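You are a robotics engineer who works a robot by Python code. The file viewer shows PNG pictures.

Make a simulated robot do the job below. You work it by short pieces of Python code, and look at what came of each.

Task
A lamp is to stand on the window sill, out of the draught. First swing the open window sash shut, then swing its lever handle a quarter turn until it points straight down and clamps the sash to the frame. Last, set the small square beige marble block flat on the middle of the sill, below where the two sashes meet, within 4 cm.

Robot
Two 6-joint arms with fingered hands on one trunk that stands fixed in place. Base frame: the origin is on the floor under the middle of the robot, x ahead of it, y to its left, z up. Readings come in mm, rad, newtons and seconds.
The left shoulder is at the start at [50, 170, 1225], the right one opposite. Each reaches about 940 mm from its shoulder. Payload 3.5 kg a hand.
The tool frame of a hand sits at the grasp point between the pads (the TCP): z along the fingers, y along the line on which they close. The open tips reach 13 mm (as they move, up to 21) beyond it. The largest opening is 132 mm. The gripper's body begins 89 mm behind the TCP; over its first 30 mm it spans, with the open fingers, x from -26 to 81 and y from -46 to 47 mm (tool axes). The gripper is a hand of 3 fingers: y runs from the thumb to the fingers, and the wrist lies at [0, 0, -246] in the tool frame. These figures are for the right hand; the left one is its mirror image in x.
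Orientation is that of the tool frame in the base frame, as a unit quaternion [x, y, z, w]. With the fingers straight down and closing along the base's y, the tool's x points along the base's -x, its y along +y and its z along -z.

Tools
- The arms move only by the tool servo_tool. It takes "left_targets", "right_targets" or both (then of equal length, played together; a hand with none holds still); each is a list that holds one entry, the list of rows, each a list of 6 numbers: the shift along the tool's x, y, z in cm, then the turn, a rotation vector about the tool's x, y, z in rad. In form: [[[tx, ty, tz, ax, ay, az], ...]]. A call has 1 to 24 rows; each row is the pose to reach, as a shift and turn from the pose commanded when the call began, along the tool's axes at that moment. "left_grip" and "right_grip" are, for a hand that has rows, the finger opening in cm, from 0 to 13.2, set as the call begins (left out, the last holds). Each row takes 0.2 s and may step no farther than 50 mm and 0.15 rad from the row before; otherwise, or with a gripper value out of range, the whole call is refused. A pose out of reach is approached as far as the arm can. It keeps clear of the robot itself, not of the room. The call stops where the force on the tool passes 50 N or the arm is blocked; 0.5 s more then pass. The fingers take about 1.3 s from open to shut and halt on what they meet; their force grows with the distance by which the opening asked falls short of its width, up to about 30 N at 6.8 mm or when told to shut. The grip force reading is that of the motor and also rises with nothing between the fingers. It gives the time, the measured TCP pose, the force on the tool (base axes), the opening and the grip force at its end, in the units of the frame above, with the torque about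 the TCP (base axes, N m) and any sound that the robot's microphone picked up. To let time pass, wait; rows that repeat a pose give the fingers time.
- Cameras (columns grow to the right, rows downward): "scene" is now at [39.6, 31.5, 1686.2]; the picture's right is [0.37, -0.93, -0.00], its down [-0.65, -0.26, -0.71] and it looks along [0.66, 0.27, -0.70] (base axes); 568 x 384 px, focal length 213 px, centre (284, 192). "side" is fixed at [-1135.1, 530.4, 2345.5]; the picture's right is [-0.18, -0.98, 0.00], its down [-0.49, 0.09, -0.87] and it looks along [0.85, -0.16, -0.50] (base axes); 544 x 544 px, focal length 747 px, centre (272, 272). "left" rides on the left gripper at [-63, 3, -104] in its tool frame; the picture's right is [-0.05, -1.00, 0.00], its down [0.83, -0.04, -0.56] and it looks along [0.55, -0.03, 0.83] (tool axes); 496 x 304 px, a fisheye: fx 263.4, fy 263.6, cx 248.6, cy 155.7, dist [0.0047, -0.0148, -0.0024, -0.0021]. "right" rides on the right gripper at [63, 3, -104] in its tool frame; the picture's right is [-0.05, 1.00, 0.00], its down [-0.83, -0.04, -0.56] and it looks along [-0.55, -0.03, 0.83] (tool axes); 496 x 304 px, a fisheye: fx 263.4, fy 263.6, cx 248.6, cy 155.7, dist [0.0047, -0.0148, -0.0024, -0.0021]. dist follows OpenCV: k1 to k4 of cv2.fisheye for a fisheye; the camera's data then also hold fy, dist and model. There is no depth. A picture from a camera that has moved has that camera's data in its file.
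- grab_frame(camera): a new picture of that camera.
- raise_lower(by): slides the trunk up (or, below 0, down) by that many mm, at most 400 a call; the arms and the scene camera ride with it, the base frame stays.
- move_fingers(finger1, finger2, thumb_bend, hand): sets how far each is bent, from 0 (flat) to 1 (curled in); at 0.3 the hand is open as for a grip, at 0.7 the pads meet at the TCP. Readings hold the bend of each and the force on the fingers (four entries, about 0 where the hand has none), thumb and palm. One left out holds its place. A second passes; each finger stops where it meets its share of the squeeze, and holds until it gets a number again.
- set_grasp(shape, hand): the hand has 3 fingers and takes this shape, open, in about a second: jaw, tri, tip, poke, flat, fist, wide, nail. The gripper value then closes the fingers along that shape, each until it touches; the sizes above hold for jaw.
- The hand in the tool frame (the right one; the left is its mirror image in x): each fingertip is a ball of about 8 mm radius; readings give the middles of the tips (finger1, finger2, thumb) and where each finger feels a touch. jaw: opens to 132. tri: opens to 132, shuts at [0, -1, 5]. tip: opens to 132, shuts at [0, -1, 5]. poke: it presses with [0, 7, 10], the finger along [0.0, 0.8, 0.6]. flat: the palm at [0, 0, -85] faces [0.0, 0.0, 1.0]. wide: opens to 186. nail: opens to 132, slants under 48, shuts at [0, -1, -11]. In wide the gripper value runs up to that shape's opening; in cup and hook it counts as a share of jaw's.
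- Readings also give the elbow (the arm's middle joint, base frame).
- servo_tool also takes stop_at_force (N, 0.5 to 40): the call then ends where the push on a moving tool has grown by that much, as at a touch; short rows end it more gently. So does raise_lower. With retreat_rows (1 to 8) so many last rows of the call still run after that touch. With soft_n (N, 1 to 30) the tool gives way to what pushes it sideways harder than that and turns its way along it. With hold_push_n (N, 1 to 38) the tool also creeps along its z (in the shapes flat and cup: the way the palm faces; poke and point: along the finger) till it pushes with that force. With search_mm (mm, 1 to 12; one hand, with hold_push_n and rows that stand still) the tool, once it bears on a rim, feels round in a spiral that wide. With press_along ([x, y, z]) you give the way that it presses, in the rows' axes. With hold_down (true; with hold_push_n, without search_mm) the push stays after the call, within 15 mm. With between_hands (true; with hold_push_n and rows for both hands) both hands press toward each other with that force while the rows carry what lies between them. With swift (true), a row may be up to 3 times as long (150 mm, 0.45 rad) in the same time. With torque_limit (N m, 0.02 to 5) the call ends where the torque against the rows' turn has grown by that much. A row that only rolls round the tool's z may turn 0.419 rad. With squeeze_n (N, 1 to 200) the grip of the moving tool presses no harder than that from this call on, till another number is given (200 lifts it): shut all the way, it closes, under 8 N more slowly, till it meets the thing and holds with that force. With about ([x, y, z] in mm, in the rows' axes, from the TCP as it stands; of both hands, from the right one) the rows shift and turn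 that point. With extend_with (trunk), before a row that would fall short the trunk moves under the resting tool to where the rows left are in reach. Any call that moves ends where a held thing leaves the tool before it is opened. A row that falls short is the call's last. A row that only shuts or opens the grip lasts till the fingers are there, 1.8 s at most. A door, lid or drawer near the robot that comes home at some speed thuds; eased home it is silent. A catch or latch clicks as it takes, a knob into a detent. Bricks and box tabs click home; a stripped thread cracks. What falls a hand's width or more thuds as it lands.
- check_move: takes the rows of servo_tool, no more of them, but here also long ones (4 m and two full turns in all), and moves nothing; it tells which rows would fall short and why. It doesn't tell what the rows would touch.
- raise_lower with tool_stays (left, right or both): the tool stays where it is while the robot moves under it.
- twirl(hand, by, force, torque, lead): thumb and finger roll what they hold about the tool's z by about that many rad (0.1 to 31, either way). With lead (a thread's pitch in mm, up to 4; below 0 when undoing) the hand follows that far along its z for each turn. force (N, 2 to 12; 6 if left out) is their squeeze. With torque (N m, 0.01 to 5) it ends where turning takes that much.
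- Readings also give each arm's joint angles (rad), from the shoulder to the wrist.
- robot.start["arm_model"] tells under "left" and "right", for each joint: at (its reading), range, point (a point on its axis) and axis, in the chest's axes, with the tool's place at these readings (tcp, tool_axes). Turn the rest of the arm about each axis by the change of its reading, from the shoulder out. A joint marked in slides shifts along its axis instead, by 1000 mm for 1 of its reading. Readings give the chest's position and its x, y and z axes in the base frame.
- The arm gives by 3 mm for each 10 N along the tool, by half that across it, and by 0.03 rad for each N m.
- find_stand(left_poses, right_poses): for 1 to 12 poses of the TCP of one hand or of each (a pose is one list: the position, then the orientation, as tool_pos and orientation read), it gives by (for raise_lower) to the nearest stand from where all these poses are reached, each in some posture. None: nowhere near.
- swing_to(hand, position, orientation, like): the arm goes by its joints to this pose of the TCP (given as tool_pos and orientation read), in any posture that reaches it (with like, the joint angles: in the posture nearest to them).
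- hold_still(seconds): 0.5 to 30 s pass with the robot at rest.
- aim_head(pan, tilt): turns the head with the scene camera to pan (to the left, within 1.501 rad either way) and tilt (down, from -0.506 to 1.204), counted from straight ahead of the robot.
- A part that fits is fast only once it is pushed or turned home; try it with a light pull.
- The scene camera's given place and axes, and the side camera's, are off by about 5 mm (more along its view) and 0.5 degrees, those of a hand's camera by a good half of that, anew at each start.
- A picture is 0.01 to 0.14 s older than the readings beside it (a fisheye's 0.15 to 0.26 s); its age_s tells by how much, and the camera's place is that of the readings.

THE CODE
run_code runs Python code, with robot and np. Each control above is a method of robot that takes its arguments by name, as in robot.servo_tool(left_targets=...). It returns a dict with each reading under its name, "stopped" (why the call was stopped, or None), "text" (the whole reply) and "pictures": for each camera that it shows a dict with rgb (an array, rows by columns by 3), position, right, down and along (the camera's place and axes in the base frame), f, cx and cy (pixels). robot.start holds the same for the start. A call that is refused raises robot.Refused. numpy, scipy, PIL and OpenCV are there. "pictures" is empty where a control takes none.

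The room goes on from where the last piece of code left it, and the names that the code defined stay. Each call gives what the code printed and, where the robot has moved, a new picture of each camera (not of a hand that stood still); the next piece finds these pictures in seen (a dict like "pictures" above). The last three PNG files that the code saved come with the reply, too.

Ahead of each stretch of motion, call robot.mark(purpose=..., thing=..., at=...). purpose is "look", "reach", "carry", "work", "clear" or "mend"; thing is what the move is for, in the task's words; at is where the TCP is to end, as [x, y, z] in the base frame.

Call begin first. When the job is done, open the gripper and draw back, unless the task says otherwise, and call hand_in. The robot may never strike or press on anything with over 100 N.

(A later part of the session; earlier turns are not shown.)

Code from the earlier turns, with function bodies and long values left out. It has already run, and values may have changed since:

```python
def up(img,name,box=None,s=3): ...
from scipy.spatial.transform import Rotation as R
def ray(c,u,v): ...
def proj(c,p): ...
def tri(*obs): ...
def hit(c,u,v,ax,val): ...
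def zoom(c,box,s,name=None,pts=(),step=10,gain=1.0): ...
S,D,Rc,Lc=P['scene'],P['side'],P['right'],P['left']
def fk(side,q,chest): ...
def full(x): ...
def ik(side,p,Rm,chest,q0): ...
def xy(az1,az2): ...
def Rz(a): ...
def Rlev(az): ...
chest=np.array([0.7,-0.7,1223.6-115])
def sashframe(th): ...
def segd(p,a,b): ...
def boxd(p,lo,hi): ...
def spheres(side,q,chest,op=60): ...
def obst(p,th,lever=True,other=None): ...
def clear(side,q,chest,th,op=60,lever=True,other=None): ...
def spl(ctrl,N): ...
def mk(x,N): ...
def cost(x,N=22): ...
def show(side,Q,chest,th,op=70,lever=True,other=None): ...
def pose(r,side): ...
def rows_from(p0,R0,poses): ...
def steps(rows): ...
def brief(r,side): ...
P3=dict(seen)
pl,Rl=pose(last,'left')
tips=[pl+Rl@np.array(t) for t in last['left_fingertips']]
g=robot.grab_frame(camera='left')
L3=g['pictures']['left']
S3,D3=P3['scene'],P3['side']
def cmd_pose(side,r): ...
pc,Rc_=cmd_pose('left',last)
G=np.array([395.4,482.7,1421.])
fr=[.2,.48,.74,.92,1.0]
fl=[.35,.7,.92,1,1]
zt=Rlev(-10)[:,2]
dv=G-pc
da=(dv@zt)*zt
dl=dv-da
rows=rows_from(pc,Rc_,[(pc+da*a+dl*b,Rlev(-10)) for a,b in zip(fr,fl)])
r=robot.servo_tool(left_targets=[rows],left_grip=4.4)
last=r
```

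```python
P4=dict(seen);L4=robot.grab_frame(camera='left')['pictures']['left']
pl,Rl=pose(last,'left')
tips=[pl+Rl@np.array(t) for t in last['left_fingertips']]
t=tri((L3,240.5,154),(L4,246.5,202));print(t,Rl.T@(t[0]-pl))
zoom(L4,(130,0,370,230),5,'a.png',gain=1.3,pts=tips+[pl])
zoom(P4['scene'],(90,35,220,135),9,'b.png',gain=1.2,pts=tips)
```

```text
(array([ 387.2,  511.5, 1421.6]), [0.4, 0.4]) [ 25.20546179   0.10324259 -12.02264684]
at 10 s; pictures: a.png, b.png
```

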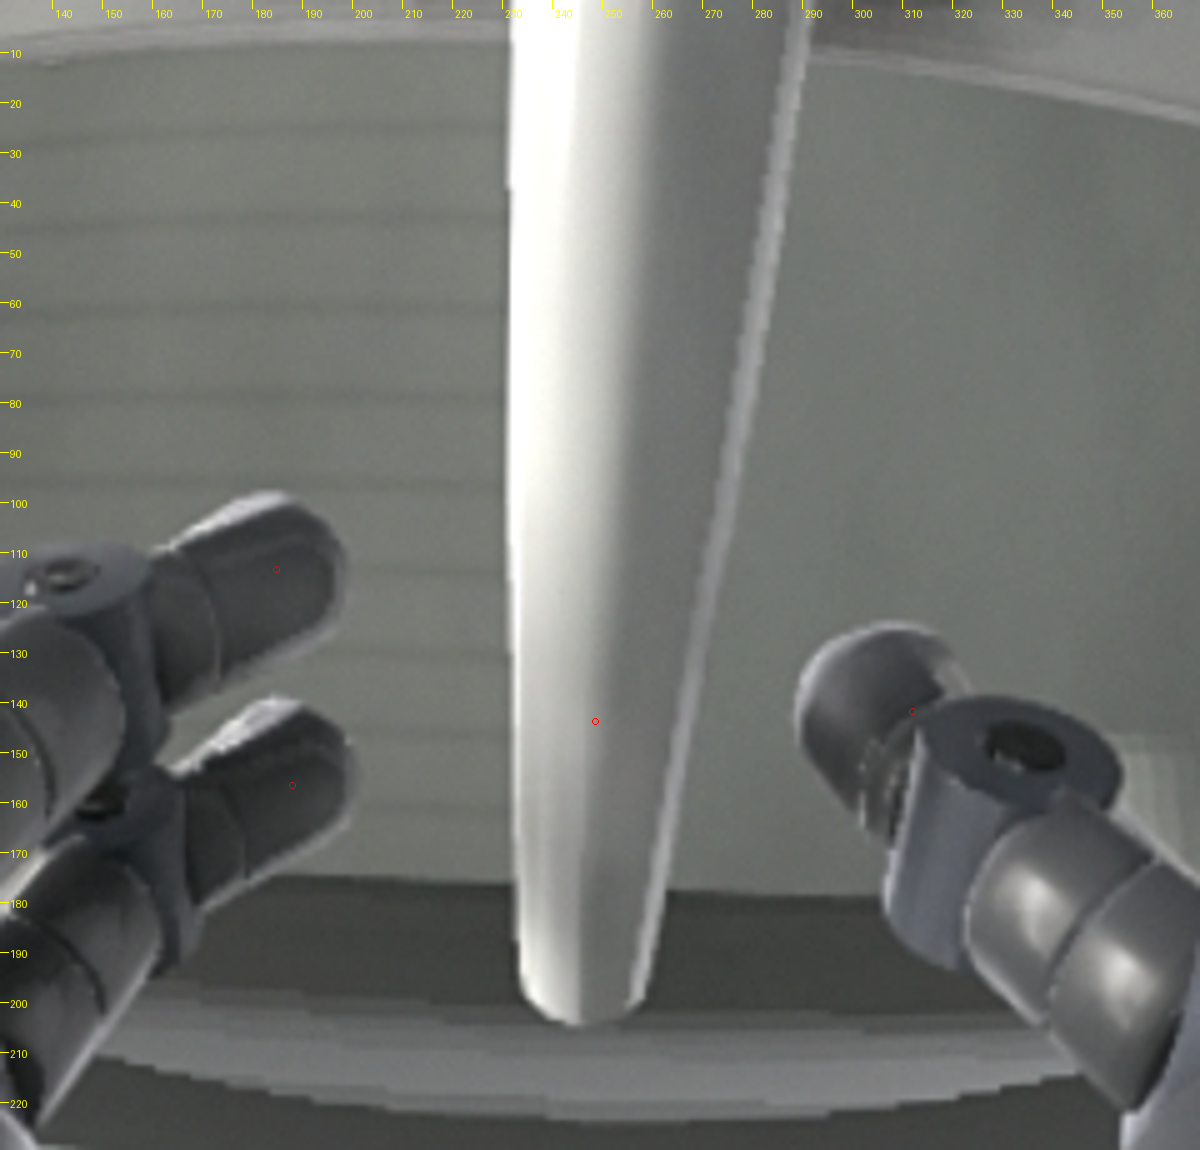

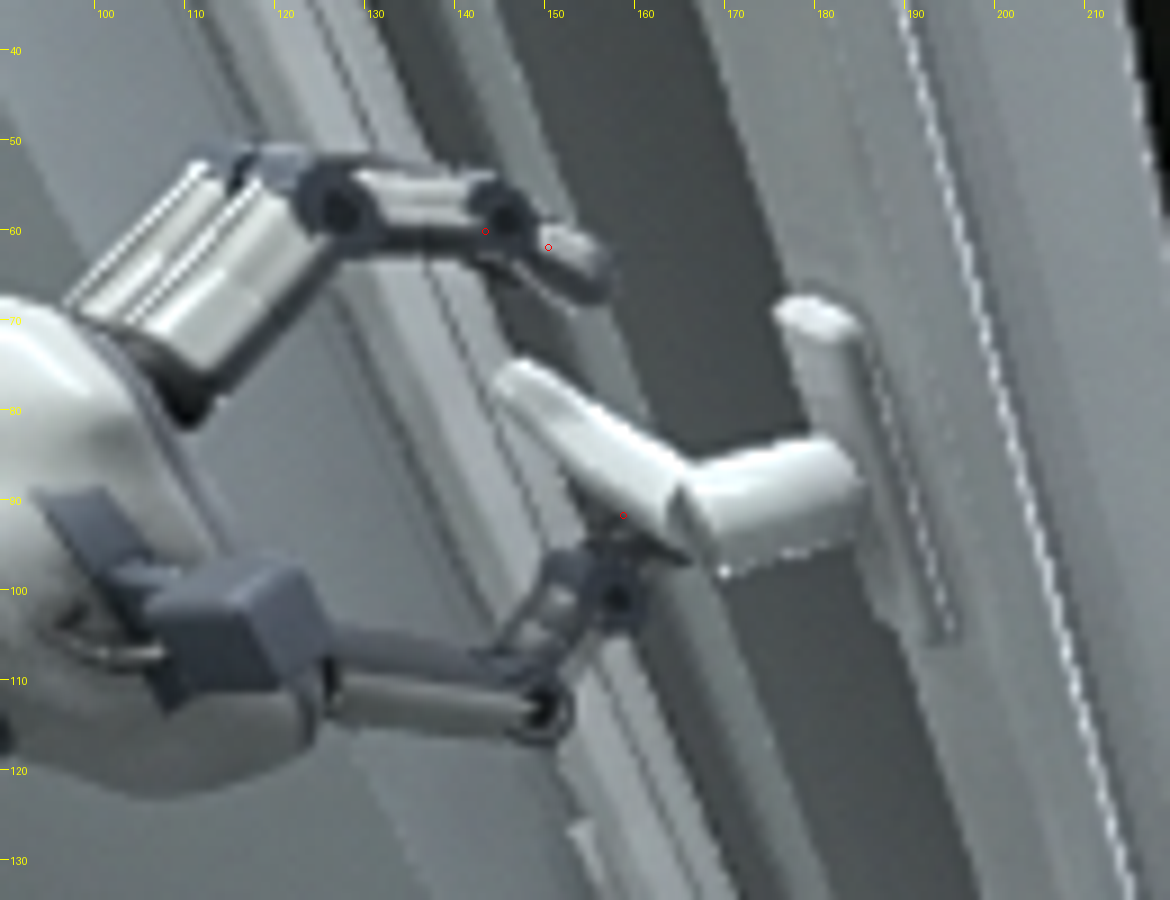

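```python
G2=G+Rlev(-10)@np.array([-3,0,-7.])
robot.mark(purpose='reach',thing='lever handle of the open sash',at=G2.round(1).tolist())
r=robot.servo_tool(left_targets=[[[-.3,0,-.7,0,0,0]]],left_grip=3.0)
r=robot.servo_tool(left_targets=[[[0,0,0,0,0,0]]],left_grip=0.0);brief(r,'left');last=r
print(r['left_fingertips'],r['left_bend'])
```

```text
stopped None t 12.1 chest [1.6, 1.3, 1107.5]
  tool_pos [388.6, 482.0, 1420.1]
  orientation [0.541, 0.454, 0.456, 0.542]
  wrist_force [1.3, -0.2, -0.5]
  moment [0.04, -0.04, 0.05]
  width 12.2
  grasp_force 29.7
  finger forces [9.8, 12.3, 0.0, 0.1, 22.0, 0.0]
  joint angles [1.307, 2.281, 0.0, 0.061, 1.513, -1.501, -0.86]
["left joints allow a turn about the tool's z of: [2.094, -3.84]"]
[[-11.5, 9.1, 4.9], [12.3, 10.5, 5.3], [0.1, -17.3, 2.3]] [0.7, 0.69, 0.64]
at 12 s; pictures: scene, left, side
```

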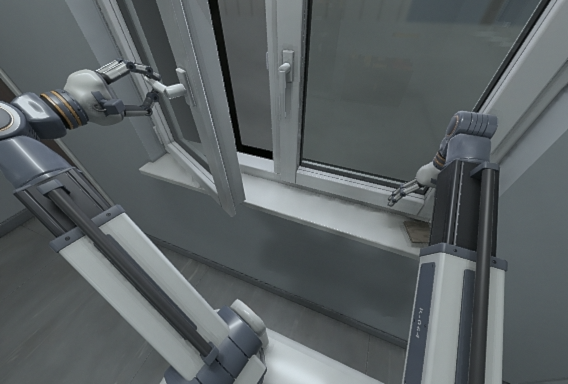

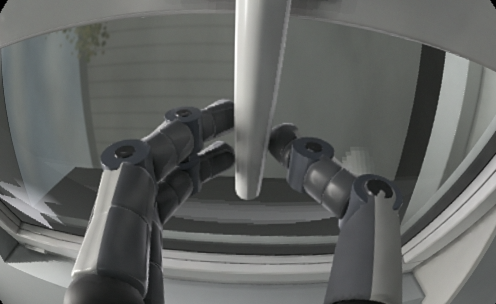

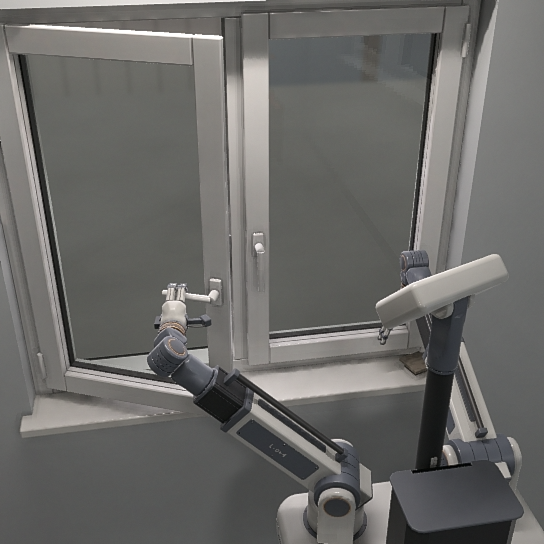

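```python
print(last['text'])
L5=robot.grab_frame(camera='left')['pictures']['left']
zoom(L5,(130,0,370,230),5,'a.png',gain=1.3)
zoom(seen['scene'],(90,35,220,135),9,'b.png',gain=1.2)
```

```text
time: 12.1
left_tool_pos: [388.6, 482.0, 1420.1]
left_orientation: [0.541, 0.454, 0.456, 0.542]
left_wrist_force: [1.3, -0.2, -0.5]
left_mean force: [0.2, -0.11, 0.17]
left_moment: [0.04, -0.04, 0.05]
left_width: 12.2
left_grasp_force: 29.7
left_shape: jaw
left_bend: [0.7, 0.69, 0.64]
left_finger forces: [9.8, 12.3, 0.0, 0.1, 22.0, 0.0]
left_fingertips: [[-11.5, 9.1, 4.9], [12.3, 10.5, 5.3], [0.1, -17.3, 2.3]]
left_touch: [[-10.9, 4.5, 2.3], [11.9, 4.9, 5.3], [0.7, -11.1, 2.0]]
left_joint angles: [1.307, 2.281, 0.0, 0.061, 1.513, -1.501, -0.86]
left_elbow: [125.5, 447.3, 1357.0]
right_tool_pos: [563.3, -168.2, 1104.5]
right_orientation: [0.0, 1.0, -0.001, -0.001]
right_wrist_force: [-0.4, -0.5, -0.5]
right_mean force: [0.02, -0.26, 0.19]
right_moment: [0.02, -0.03, 0.02]
right_width: 131.9
right_grasp_force: 0.1
right_shape: jaw
right_bend: [0.3, 0.3, 0.3]
right_finger forces: [0.1, 0.1, 0.0, 0.1, 0.0, 0.0]
right_fingertips: [[12.1, 73.8, 5.2], [-12.1, 73.6, 4.8], [0.6, -74.6, 3.6]]
right_joint angles: [0.0, 2.014, 0.0, 0.147, 0.0, -2.014, -1.571]
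right_elbow: [471.5, -167.5, 1305.9]
left joints allow a turn about the tool's z of: [2.094, -3.84]
trunk travel left (down, up): [-595.0, 115.0]
chest position: [1.6, 1.3, 1107.5]
chest axes: [[1.0, -0.0001, -0.0007], [0.0001, 1.0, -0.0004], [0.0007, 0.0004, 1.0]]
head pan, tilt: [0.384, 0.78]
at 12 s; pictures: a.png, b.png
```

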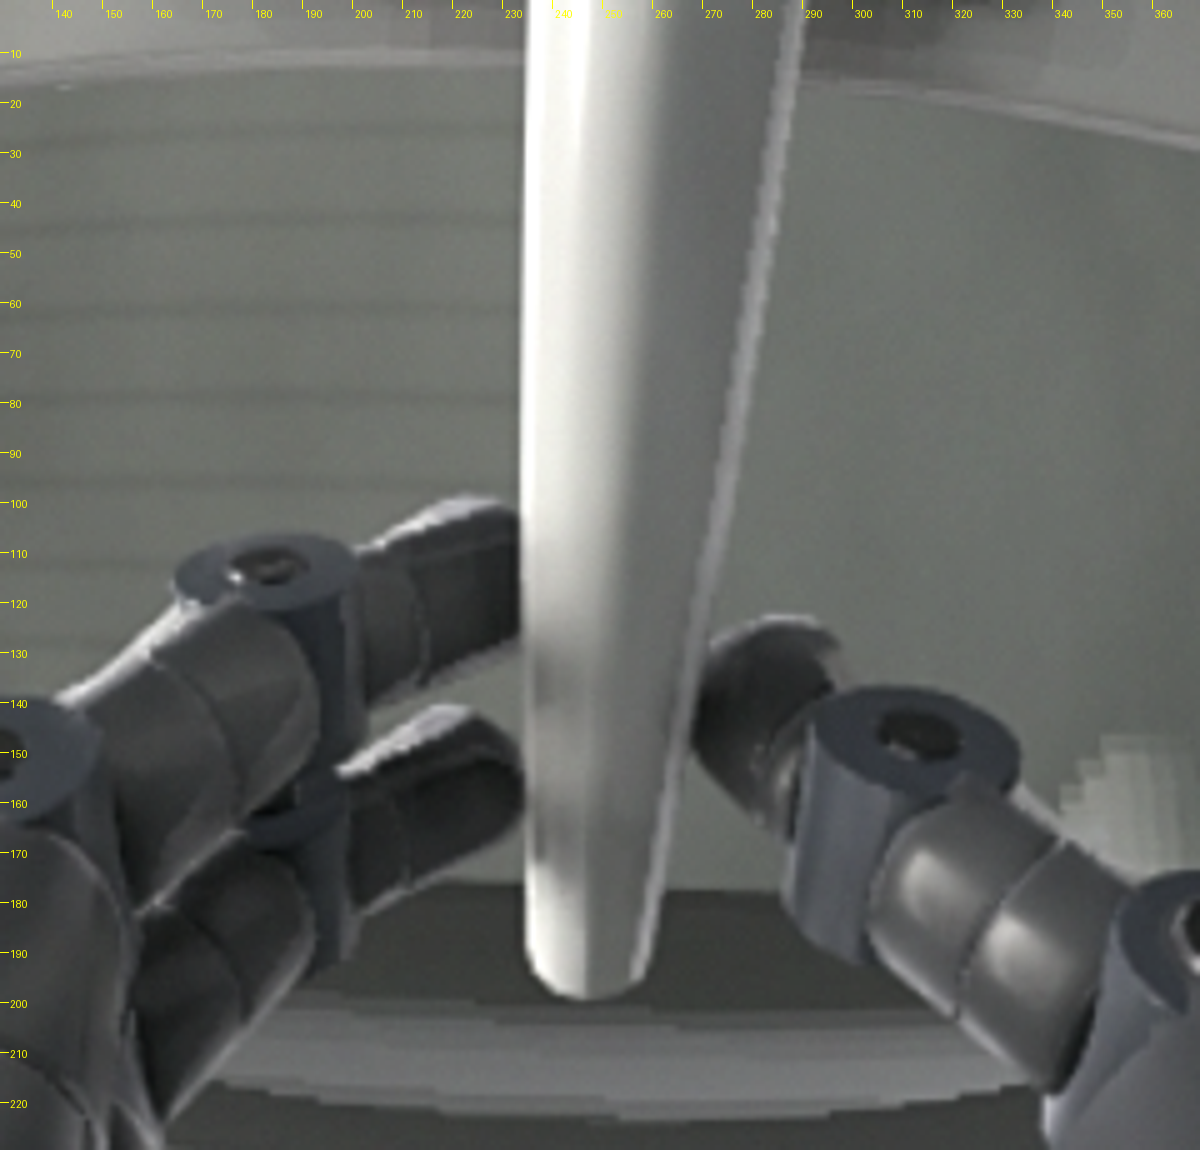

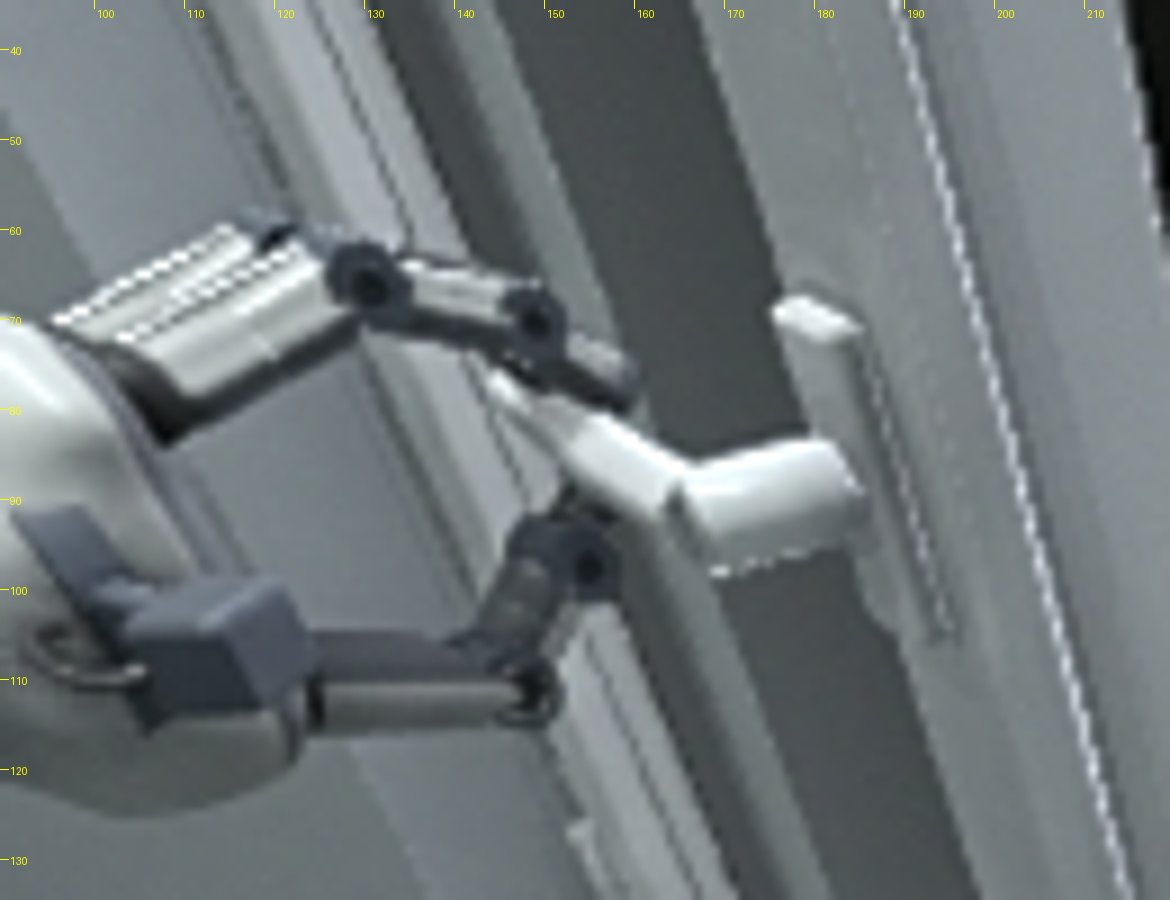

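```python
Hc=np.array([609.,860.,1421.])
def arc(a): return Hc+Rz(a)@(G2-Hc),Rlev(-10+a)
N=14;u=np.arange(1,N+1)/N;aa=22.3*(3*u**2-2*u**3)
rows=rows_from(*arc(0),[arc(a) for a in aa]);print(steps(rows)[0],arc(22.3)[0])
print(robot.check_move(left_targets=[rows])['text'])
robot.mark(purpose='work',thing='open window sash',at=arc(24.5)[0].round(1).tolist())
r=robot.servo_tool(left_targets=[rows]);brief(r,'left');last=r;print(r['left_touch'],r['left_fingertips'])
```

```text
[ 2.5  7.  10.7 13.7 15.9 17.4 18.2 18.2 17.4 15.9 13.7 10.7  7.   2.5] [ 548.34378528  425.44418815 1421.        ]
every row is in reach
left fingertips at the last pose, as now bent (base frame): [[555.0, 415.0, 1430.0], [550.0, 438.0, 1432.0], [551.0, 426.0, 1404.0]]
stopped None t 15.4 chest [1.7, 1.4, 1107.5]
  tool_pos [548.4, 425.1, 1420.5]
  orientation [0.444, 0.552, 0.551, 0.441]
  wrist_force [-1.2, 0.8, 0.2]
  moment [0.05, -0.05, 0.06]
  width 12.2
  grasp_force 29.9
  finger forces [12.2, 14.4, 0.0, 0.1, 29.2, 0.1]
  joint angles [0.665, 2.339, 0.0, 0.033, 0.606, -0.866, -0.426]
["left joints allow a turn about the tool's z of: [2.443, -3.316]"]
[[-10.6, 4.2, 1.7], [12.0, 5.6, 4.4], [0.3, -11.9, 1.2]] [[-11.5, 7.5, 5.2], [11.8, 9.9, 4.7], [0.1, -17.3, 2.3]]
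at 15 s; pictures: scene, left, side
```

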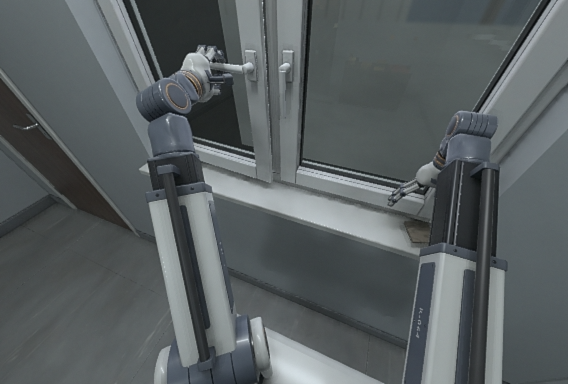

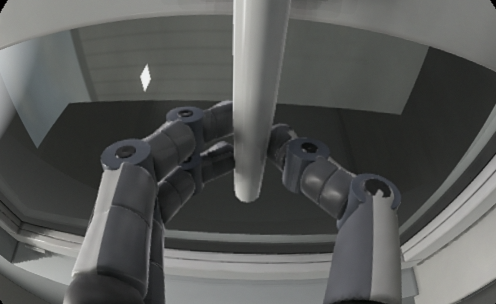

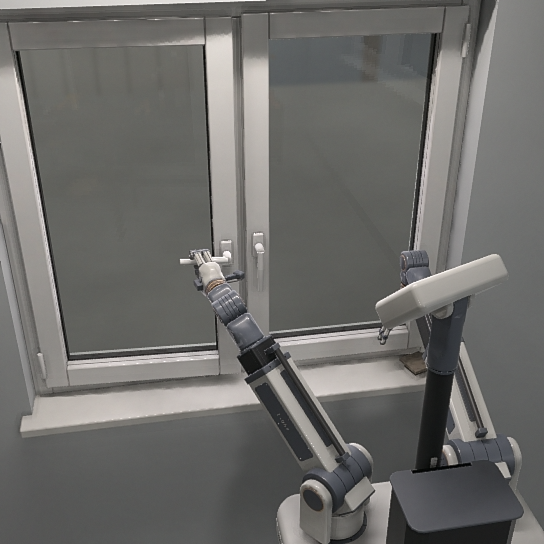

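```python
P5=dict(seen)
zoom(P5['scene'],(190,35,320,195),7,'a.png',gain=1.2)
zoom(P5['side'],(170,215,290,300),10,'b.png',gain=1.2)
```

```text
at 15 s; pictures: a.png, b.png
```

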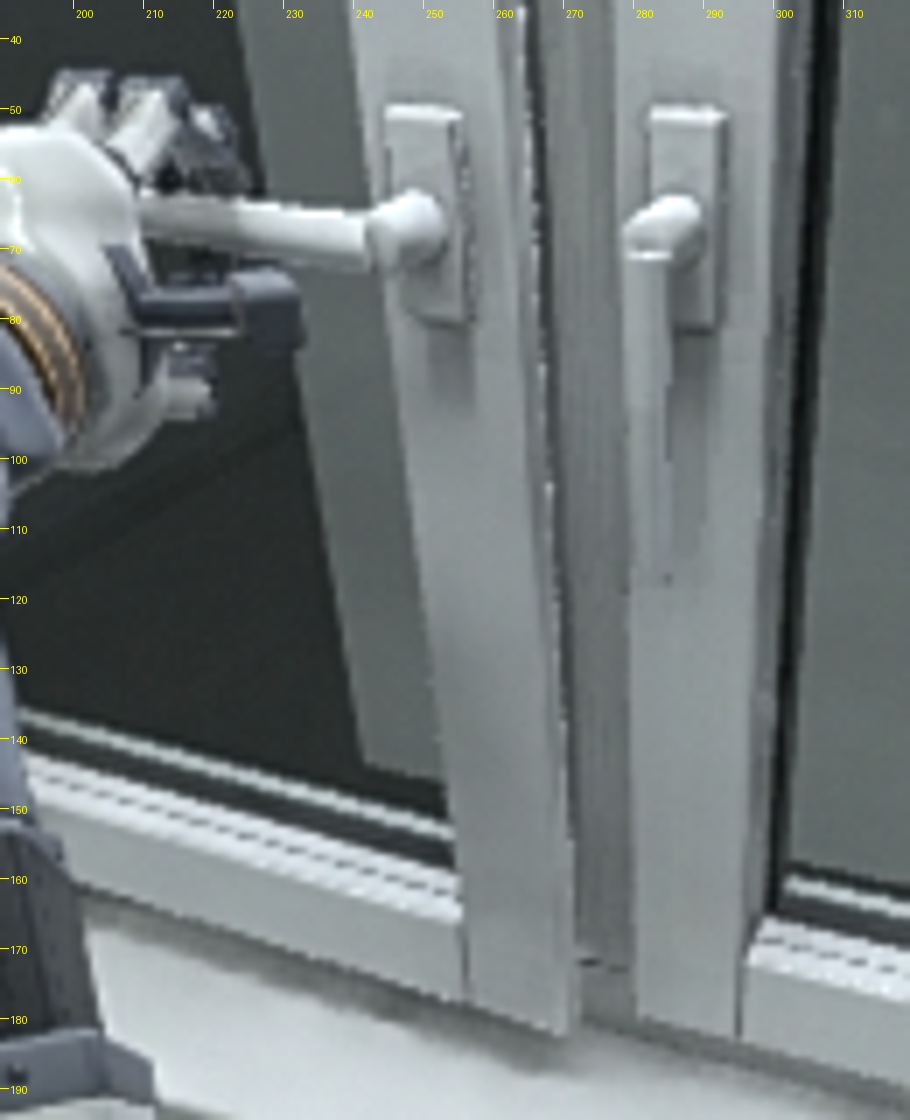

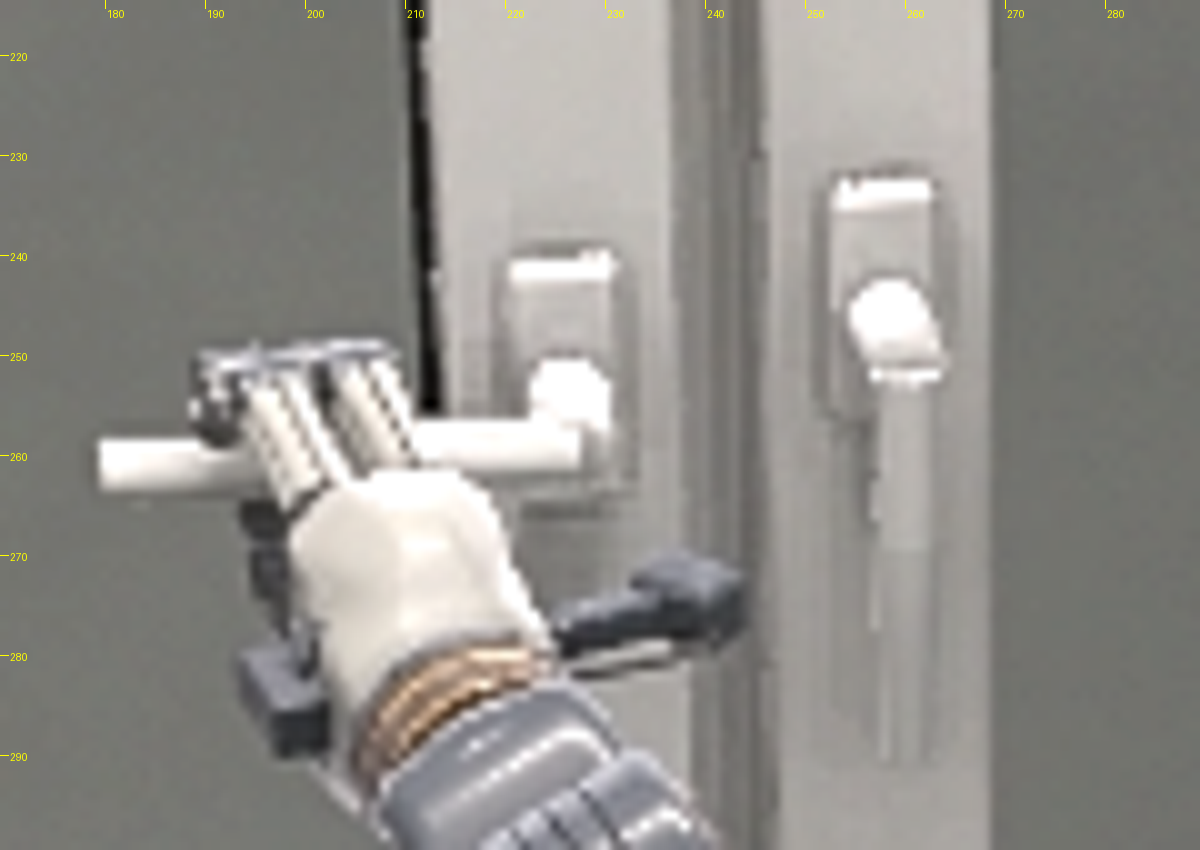

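```python
S5,D5=P5['scene'],P5['side']
print('L',tri((S5,250,50.5),(D5,225.7,241.3)),'R',tri((S5,287.5,50.8),(D5,257.7,233.7)))
print('L',hit(S5,250,50.5,2,1450.6),'R',hit(S5,287.5,50.8,2,1450.6),'L',hit(D5,225.7,241.3,2,1450.6),'R',hit(D5,257.7,233.7,2,1450.6))
aa=[22.9,23.5,24.0,24.4,24.7,25.0,25.3,25.6,25.9]
rows=rows_from(*arc(22.3),[arc(a) for a in aa])
robot.mark(purpose='work',thing='open window sash',at=arc(24.7)[0].round(1).tolist())
r=robot.servo_tool(left_targets=[rows],stop_at_force=10);brief(r,'left');last=r;print(r['left_touch'],r['left_fingertips'])
```

```text
L (array([ 575.8,  338.1, 1448.7]), [0.2, 0.2]) R (array([ 601.2,  249.9, 1449.9]), [0.2, 0.2])
L [ 566.4  332.9 1450.6] R [ 597.2  248.4 1450.6] L [ 572.5  338.4 1450.6] R [ 600.2  250.  1450.6]
stopped None t 17.5 chest [-0.4, -0.3, 1106.0]
  tool_pos [572.7, 421.5, 1421.5]
  orientation [0.426, 0.565, 0.565, 0.424]
  wrist_force [-6.3, -2.0, -0.3]
  moment [0.01, 0.0, 0.05]
  width 12.2
  grasp_force 29.9
  finger forces [11.4, 15.1, 0.0, 0.0, 28.5, 0.0]
  joint angles [0.572, 2.316, 0.0, 0.044, 0.419, -0.792, -0.307]
["left joints allow a turn about the tool's z of: [2.618, -3.316]"]
[[-11.4, 3.8, 1.8], [12.1, 5.5, 3.9], [0.0, -10.9, 2.1]] [[-11.5, 7.5, 5.2], [11.8, 9.9, 4.7], [0.1, -17.3, 2.3]]
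at 18 s; pictures: scene, left, side
```

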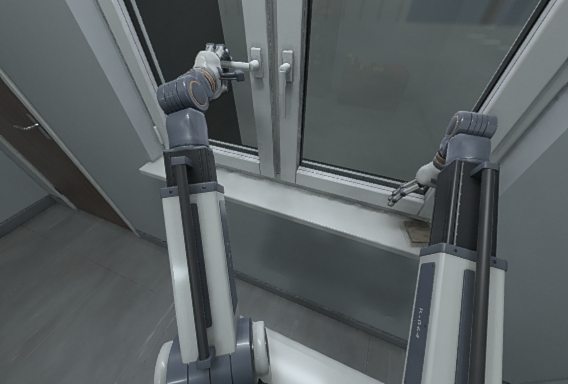

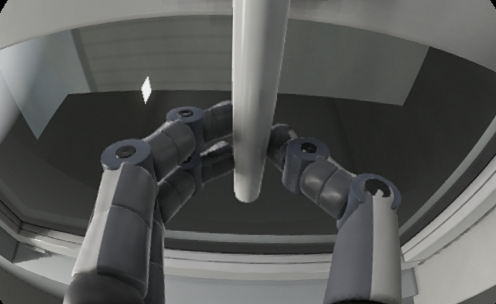

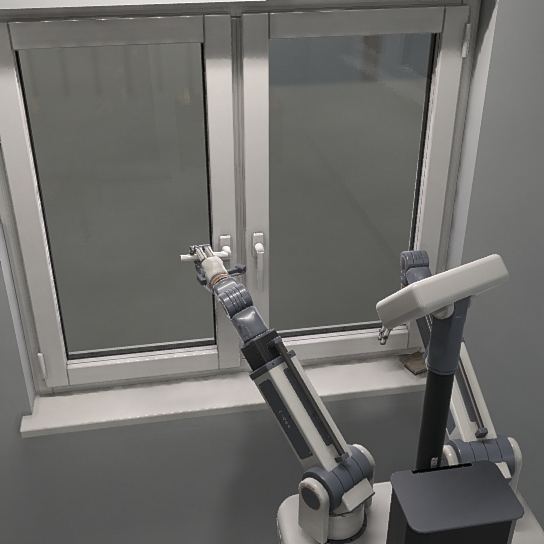

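```python
P6=dict(seen)
zoom(P6['scene'],(190,35,320,195),7,'a.png',gain=1.2)
zoom(P6['side'],(170,215,290,300),10,'b.png',gain=1.1)
zoom(P6['side'],(170,330,310,400),8,'c.png',gain=1.1)
```

```text
at 18 s; pictures: a.png, b.png, c.png
```

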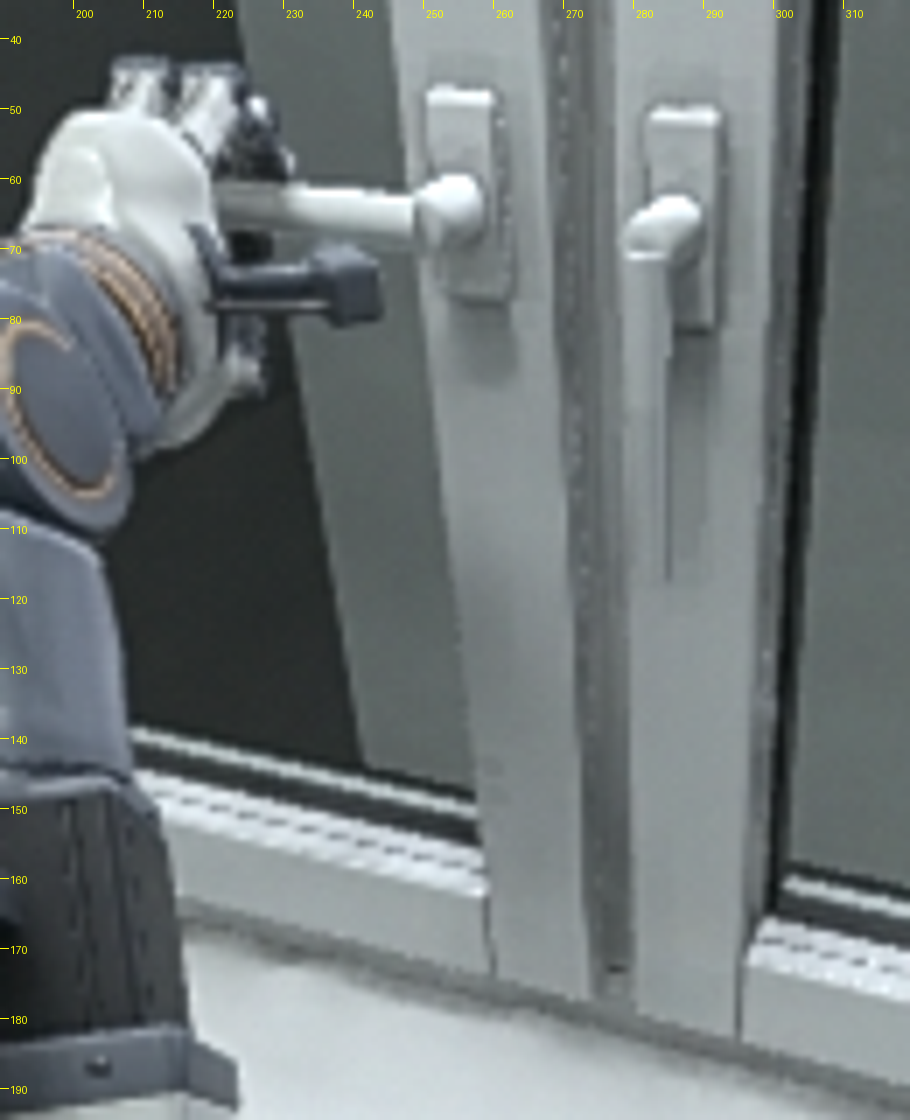

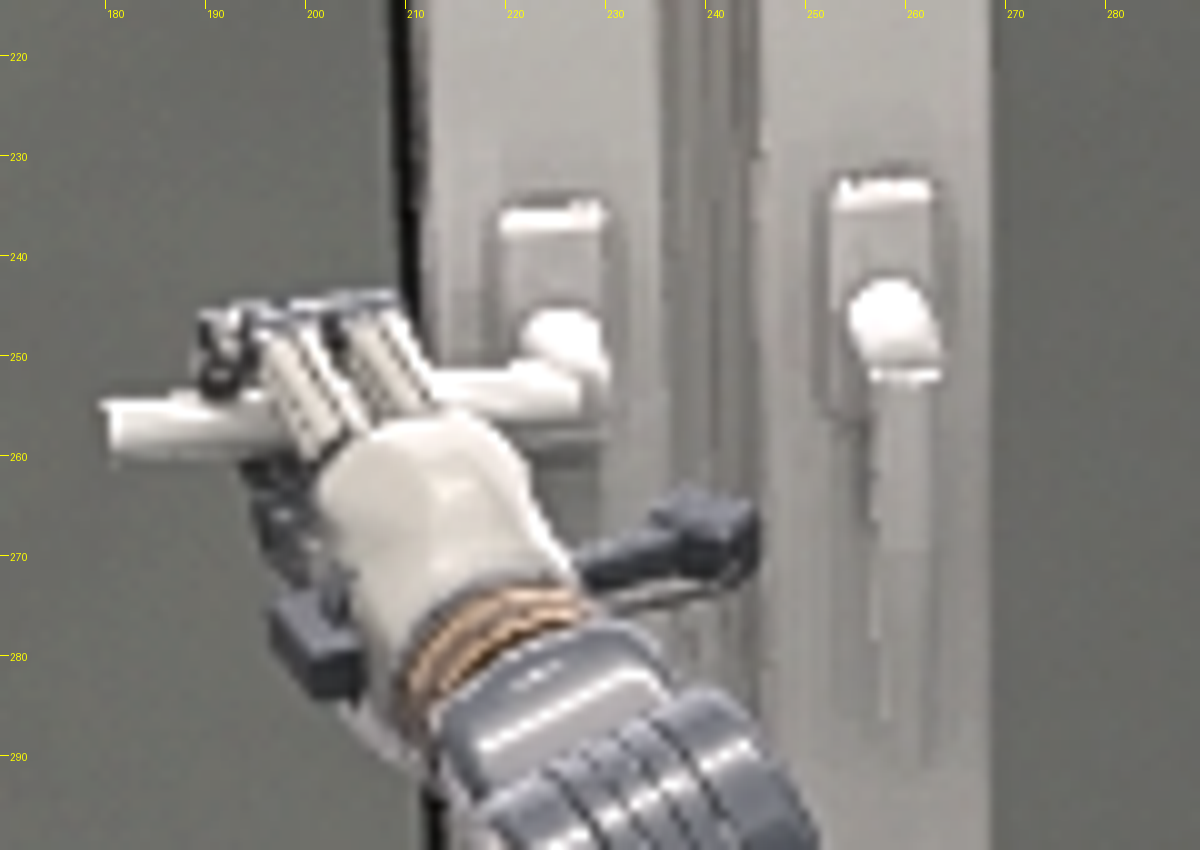

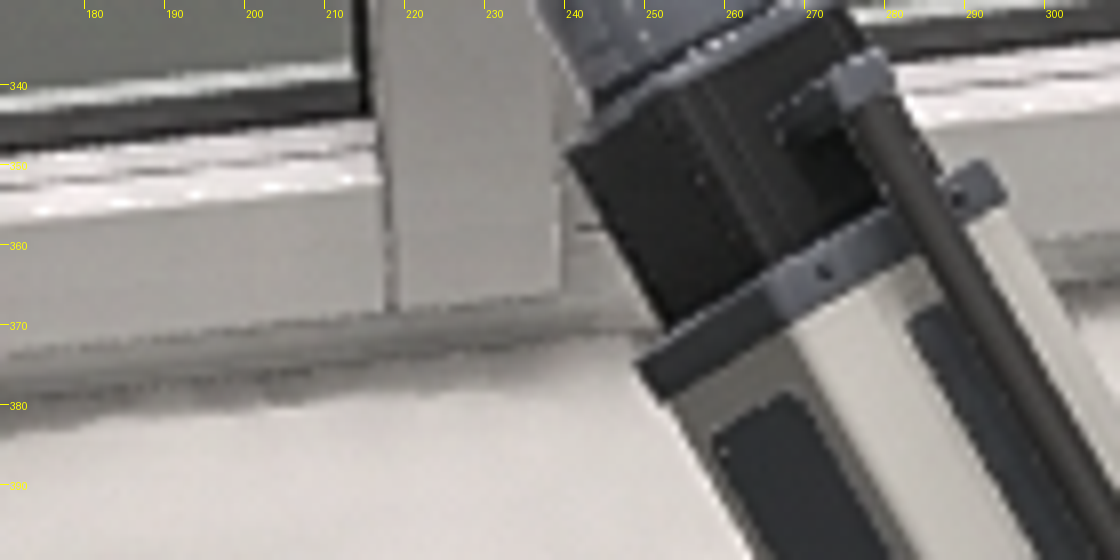

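```python
S6,D6=P6['scene'],P6['side']
print('L',tri((S6,255.2,48.2),(D6,224.7,236.2)),'R',tri((S6,287.3,50.9),(D6,257.7,233.7)))
print('L',hit(S6,255.2,48.2,2,1449.9),'R',hit(S6,287.3,50.9,2,1449.9),'L',hit(D6,224.7,236.2,2,1449.9),'R',hit(D6,257.7,233.7,2,1449.9))
print('lever tip',hit(D6,180.3,257,2,1418),'elbow',hit(D6,227,253.8,2,1418))
print('sash bottom corners', hit(S6,273.5,177.3,2,1015),hit(S6,280.5,179.7,2,1015),hit(D6,239.5,365.8,2,1015),hit(D,248.3,364.3,2,1015))
pc,Rm=cmd_pose('left',last);print(pc,R.from_matrix(Rm@Rlev(0).T).as_rotvec(degrees=True),arc(25.9)[0],last.get('left_mean force'))
print(last['text'])
```

```text
L (array([ 602.3,  337.5, 1449.5]), [0.7, 0.7]) R (array([ 600.6,  250. , 1450.2]), [0.3, 0.3])
L [ 597.7  335.4 1449.9] R [ 600.7  250.2 1449.9] L [ 603.   337.2 1449.9] R [ 601.6  249.7 1449.9]
lever tip [ 569.   457.7 1418. ] elbow [ 564.5  337.1 1418. ]
sash bottom corners [ 618.7  311.  1015. ] [ 615.8  279.7 1015. ] [ 614.1  305.9 1015. ] [ 616.6  279.4 1015. ]
[ 575.46303105  422.07766101 1421.3066141 ] [ 0.11498652  0.11498652 16.09811264] [ 575.74946166  422.49304955 1421.        ] None
time: 17.5
left_tool_pos: [572.7, 421.5, 1421.5]
left_orientation: [0.426, 0.565, 0.565, 0.424]
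left_wrist_force: [-6.3, -2.0, -0.3]
left_moment: [0.01, 0.0, 0.05]
left_width: 12.2
left_grasp_force: 29.9
left_shape: jaw
left_bend: [0.7, 0.69, 0.64]
left_finger forces: [11.4, 15.1, 0.0, 0.0, 28.5, 0.0]
left_fingertips: [[-11.5, 7.5, 5.2], [11.8, 9.9, 4.7], [0.1, -17.3, 2.3]]
left_touch: [[-11.4, 3.8, 1.8], [12.1, 5.5, 3.9], [0.0, -10.9, 2.1]]
left_joint angles: [0.572, 2.316, 0.0, 0.044, 0.419, -0.792, -0.307]
left_elbow: [274.5, 313.6, 1352.9]
right_tool_pos: [562.6, -168.4, 1104.8]
right_orientation: [0.0, 1.0, -0.001, -0.001]
right_wrist_force: [-0.2, -0.3, 0.5]
right_moment: [0.02, 0.01, 0.01]
right_width: 131.9
right_grasp_force: 0.0
right_shape: jaw
right_bend: [0.3, 0.3, 0.3]
right_finger forces: [0.1, 0.1, 0.1, 0.0, 0.0, 0.0]
right_fingertips: [[12.1, 73.8, 5.2], [-12.1, 73.6, 4.8], [0.6, -74.6, 3.6]]
right_joint angles: [0.0, 2.014, 0.0, 0.147, 0.0, -2.014, -1.571]
right_elbow: [471.5, -167.5, 1305.9]
left joints allow a turn about the tool's z of: [2.618, -3.316]
trunk travel left (down, up): [-595.0, 115.0]
chest position: [-0.4, -0.3, 1106.0]
chest axes: [[1.0, 0.0001, -0.0001], [-0.0001, 1.0, -0.0001], [0.0001, 0.0001, 1.0]]
head pan, tilt: [0.384, 0.78]
at 18 s; pictures: scene, side
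```

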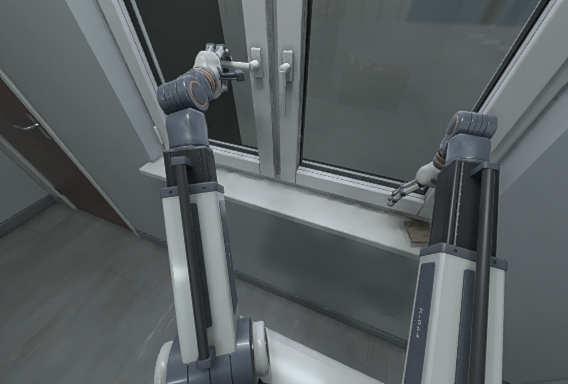

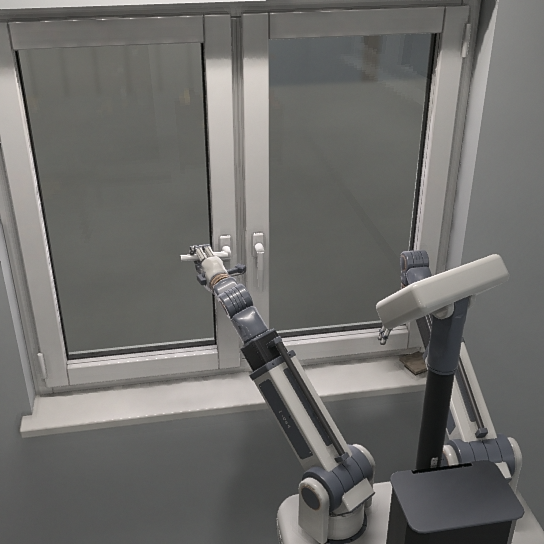

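```python
L6=robot.grab_frame(camera='left')['pictures']['left']
pl,Rl=pose(last,'left');lev=pl+Rl@np.array([0,-3.3,1.5]);print('lever pt',lev)
print('tip front edge',hit(L6,247,202,0,lev[0]-6.5))
AX=np.array([575.,337.8,1418.3])
pS,RS=arc(25.9)
def turn(b):
    M=R.from_euler('x',-b,degrees=True).as_matrix();return AX+M@(pS-AX),M@RS
N=15;u=np.arange(1,N+1)/N;bb=90*(0.75*(3*u**2-2*u**3)+.25*u)
rowsT=rows_from(pS,RS,[turn(b) for b in bb]);print(steps(rowsT)[:2],turn(90)[0])
print(robot.check_move(left_targets=[rowsT])['text'])
q=np.array(last['left_joint angles'])
for b in (0,30,60,90):
    q,e=ik('left',*turn(b),chest,q);c=clear('left',q,chest,0,14,False);print(b,q.round(2),c.round())
zoom(L6,(130,0,370,230),4,'a.png',gain=1.3,pts=[lev])
```

```text
lever pt [ 574.13371925  421.92153862 1418.19746244]
tip front edge [ 567.6  463.9 1421.1]
(array([ 3.5,  5.8,  7.7,  9.3, 10.6, 11.5, 12. , 12.2, 12. , 11.5, 10.6,
        9.3,  7.7,  5.8,  3.5]), array([0.041, 0.068, 0.091, 0.11 , 0.125, 0.135, 0.142, 0.144, 0.142,
       0.135, 0.125, 0.11 , 0.091, 0.068, 0.041])) [ 575.74946166  340.5        1333.60695045]
every row is in reach
left fingertips at the last pose, as now bent (base frame): [[583.0, 348.0, 1344.0], [577.0, 350.0, 1321.0], [578.0, 323.0, 1333.0]]
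0 [ 0.57  2.31  0.    0.04  0.42 -0.78 -0.31] [ 11.  37.  65.  18.  45.  73.  14.  41.  69.  99.  99.  75. 128. 158.
 189. 211. 237. 262. 299.]
30 [ 0.57  2.29  0.    0.04  0.41 -0.91  0.2 ] [ 11.  37.  65.  18.  45.  73.  14.  41.  69.  99.  99.  77. 127. 157.
 189. 211. 238. 264. 301.]
60 [ 0.56  2.28  0.    0.03  0.47 -1.03  0.67] [ 11.  37.  65.  18.  45.  73.  14.  41.  69.  99.  91.  79. 117. 152.
 187. 210. 238. 265. 304.]
90 [ 0.53  2.28  0.    0.03  0.58 -1.11  1.13] [ 11.  37.  65.  18.  45.  73.  14.  41.  40.  99.  71.  81. 103. 144.
 184. 208. 238. 266. 306.]
at 18 s; pictures: scene, side, a.png
```

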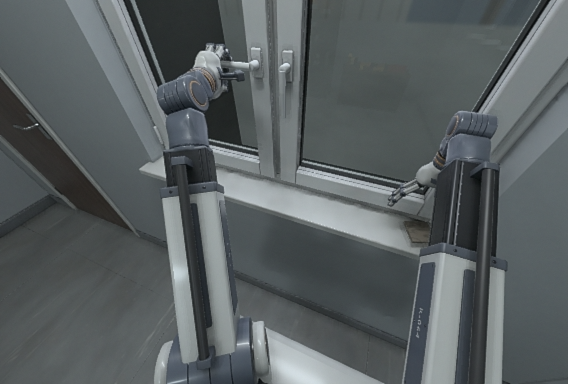

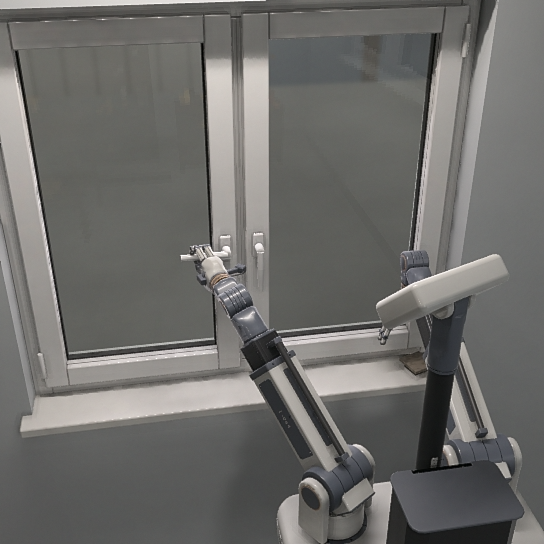

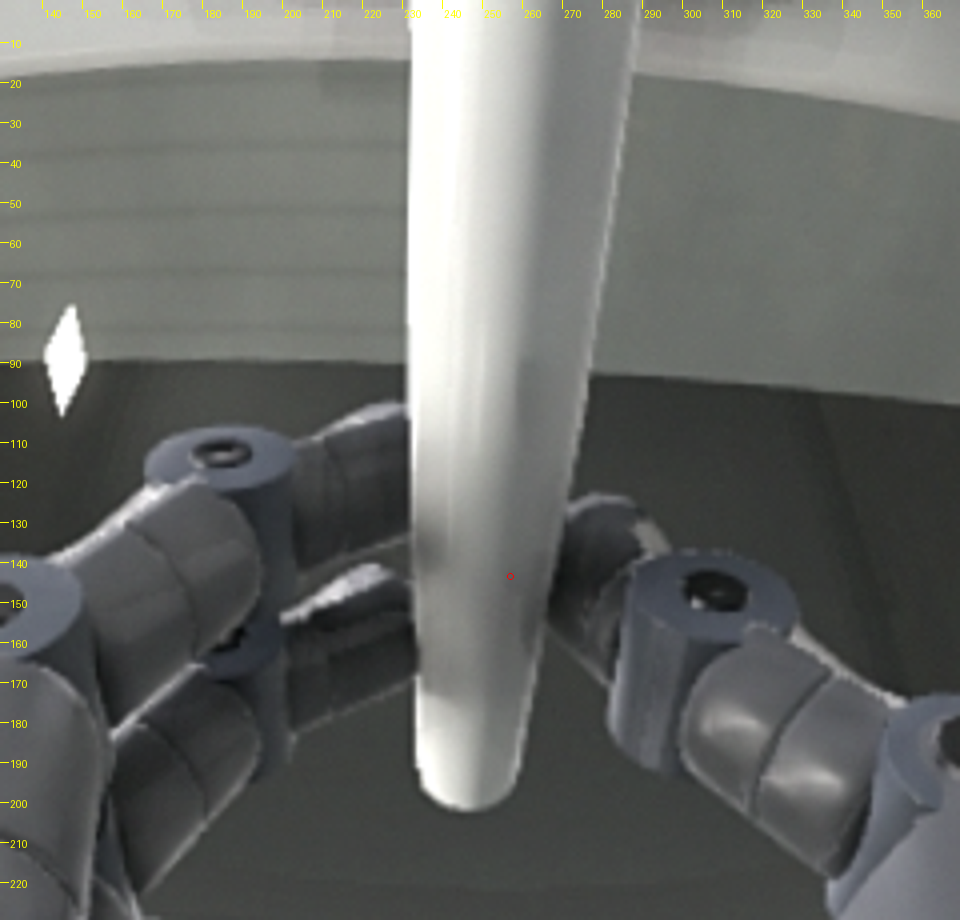

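```python
AX=np.array([575.,339.5,1419.3])
ax_t=RS.T@np.array([1.,0,0])
rowsT=[[0,0,0,*map(float,-np.radians(b)*ax_t)] for b in bb]
robot.mark(purpose='work',thing='lever handle',at=turn(90)[0].round(1).tolist())
r=robot.servo_tool(left_targets=[rowsT],about=(RS.T@(AX-pS)).tolist(),hold_push_n=8,press_along=ax_t.tolist(),torque_limit=2.4)
brief(r,'left');last=r;print(r['left_touch'],r['left_fingertips'])
print(R.from_matrix(pose(r,'left')[1]@RS.T).as_rotvec(degrees=True),turn(90)[0])
```

```text
stopped stopped in row 5 (left hand): the held thing left the tool; the commanded pose is now the measured one t 18.9 chest [1.5, 0.4, 1107.8]
  tool_pos [577.9, 421.7, 1404.2]
  orientation [0.383, 0.619, 0.504, 0.465]
  wrist_force [-0.7, -0.5, 0.3]
  moment [0.03, 0.0, -0.05]
  width 3.0
  grasp_force 29.9
  finger forces [0.1, 0.0, 0.0, 0.0, 0.0, 0.0]
  joint angles [0.569, 2.307, 0.0, 0.044, 0.405, -0.84, -0.105]
["left joints allow a turn about the tool's z of: [2.793, -2.967]", 'stopped in row 5 (left hand): the held thing left the tool; the commanded pose is now the measured one']
Traceback (most recent call last):
  File "code25", line 7, in <module>
    brief(r,'left');last=r;print(r['left_touch'],r['left_fingertips'])
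                                 ~^^^^^^^^^^^^^^
KeyError: 'left_touch'
at 19 s; pictures: scene, left, side
```

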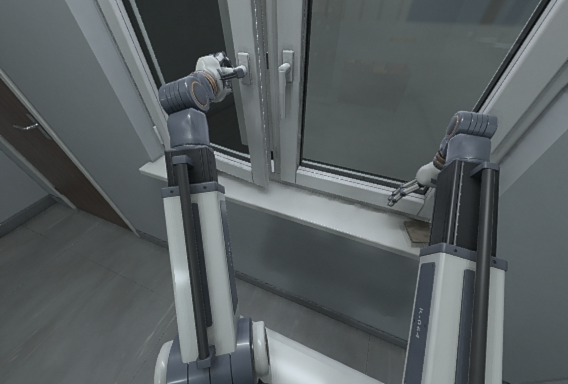

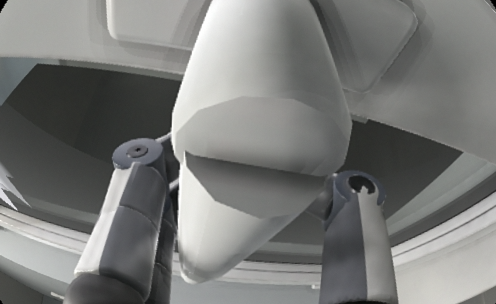

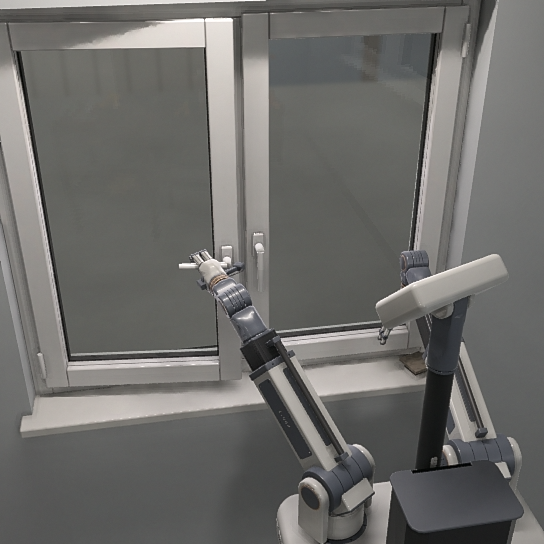

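```python
P7=dict(seen);print(last['text'])
zoom(P7['scene'],(170,35,310,195),7,'a.png',gain=1.2)
zoom(P7['side'],(170,225,290,305),10,'b.png',gain=1.1)
L7=robot.grab_frame(camera='left')['pictures']['left']
zoom(L7,(0,0,496,304),3,'c.png',gain=1.2,step=20)
```

```text
time: 18.9
left_tool_pos: [577.9, 421.7, 1404.2]
left_orientation: [0.383, 0.619, 0.504, 0.465]
left_wrist_force: [-0.7, -0.5, 0.3]
left_moment: [0.03, 0.0, -0.05]
left_width: 3.0
left_grasp_force: 29.9
left_shape: jaw
left_bend: [0.75, 0.74, 0.7]
left_finger forces: [0.1, 0.0, 0.0, 0.0, 0.0, 0.0]
left_fingertips: [[-12.0, -2.6, 1.7], [11.7, -0.9, 2.4], [-0.1, -2.4, -2.6]]
left_joint angles: [0.569, 2.307, 0.0, 0.044, 0.405, -0.84, -0.105]
left_elbow: [275.2, 318.6, 1351.5]
right_tool_pos: [563.1, -168.2, 1104.5]
right_orientation: [0.0, 1.0, -0.001, -0.001]
right_wrist_force: [0.1, 0.4, 1.1]
right_moment: [0.02, -0.03, -0.02]
right_width: 131.9
right_grasp_force: 0.1
right_shape: jaw
right_bend: [0.3, 0.3, 0.3]
right_finger forces: [0.1, 0.0, 0.0, 0.1, 0.0, 0.1]
right_fingertips: [[12.1, 73.8, 5.2], [-12.1, 73.6, 4.8], [0.6, -74.6, 3.6]]
right_joint angles: [0.0, 2.014, 0.0, 0.147, 0.0, -2.014, -1.571]
right_elbow: [471.5, -167.5, 1305.9]
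left joints allow a turn about the tool's z of: [2.793, -2.967]
trunk travel left (down, up): [-593.0, 117.0]
chest position: [1.5, 0.4, 1107.8]
chest axes: [[1.0, 0.0, -0.0008], [0.0, 1.0, -0.0003], [0.0008, 0.0003, 1.0]]
head pan, tilt: [0.384, 0.78]
stopped in row 5 (left hand): the held thing left the tool; the commanded pose is now the measured one
at 19 s; pictures: a.png, b.png, c.png
```

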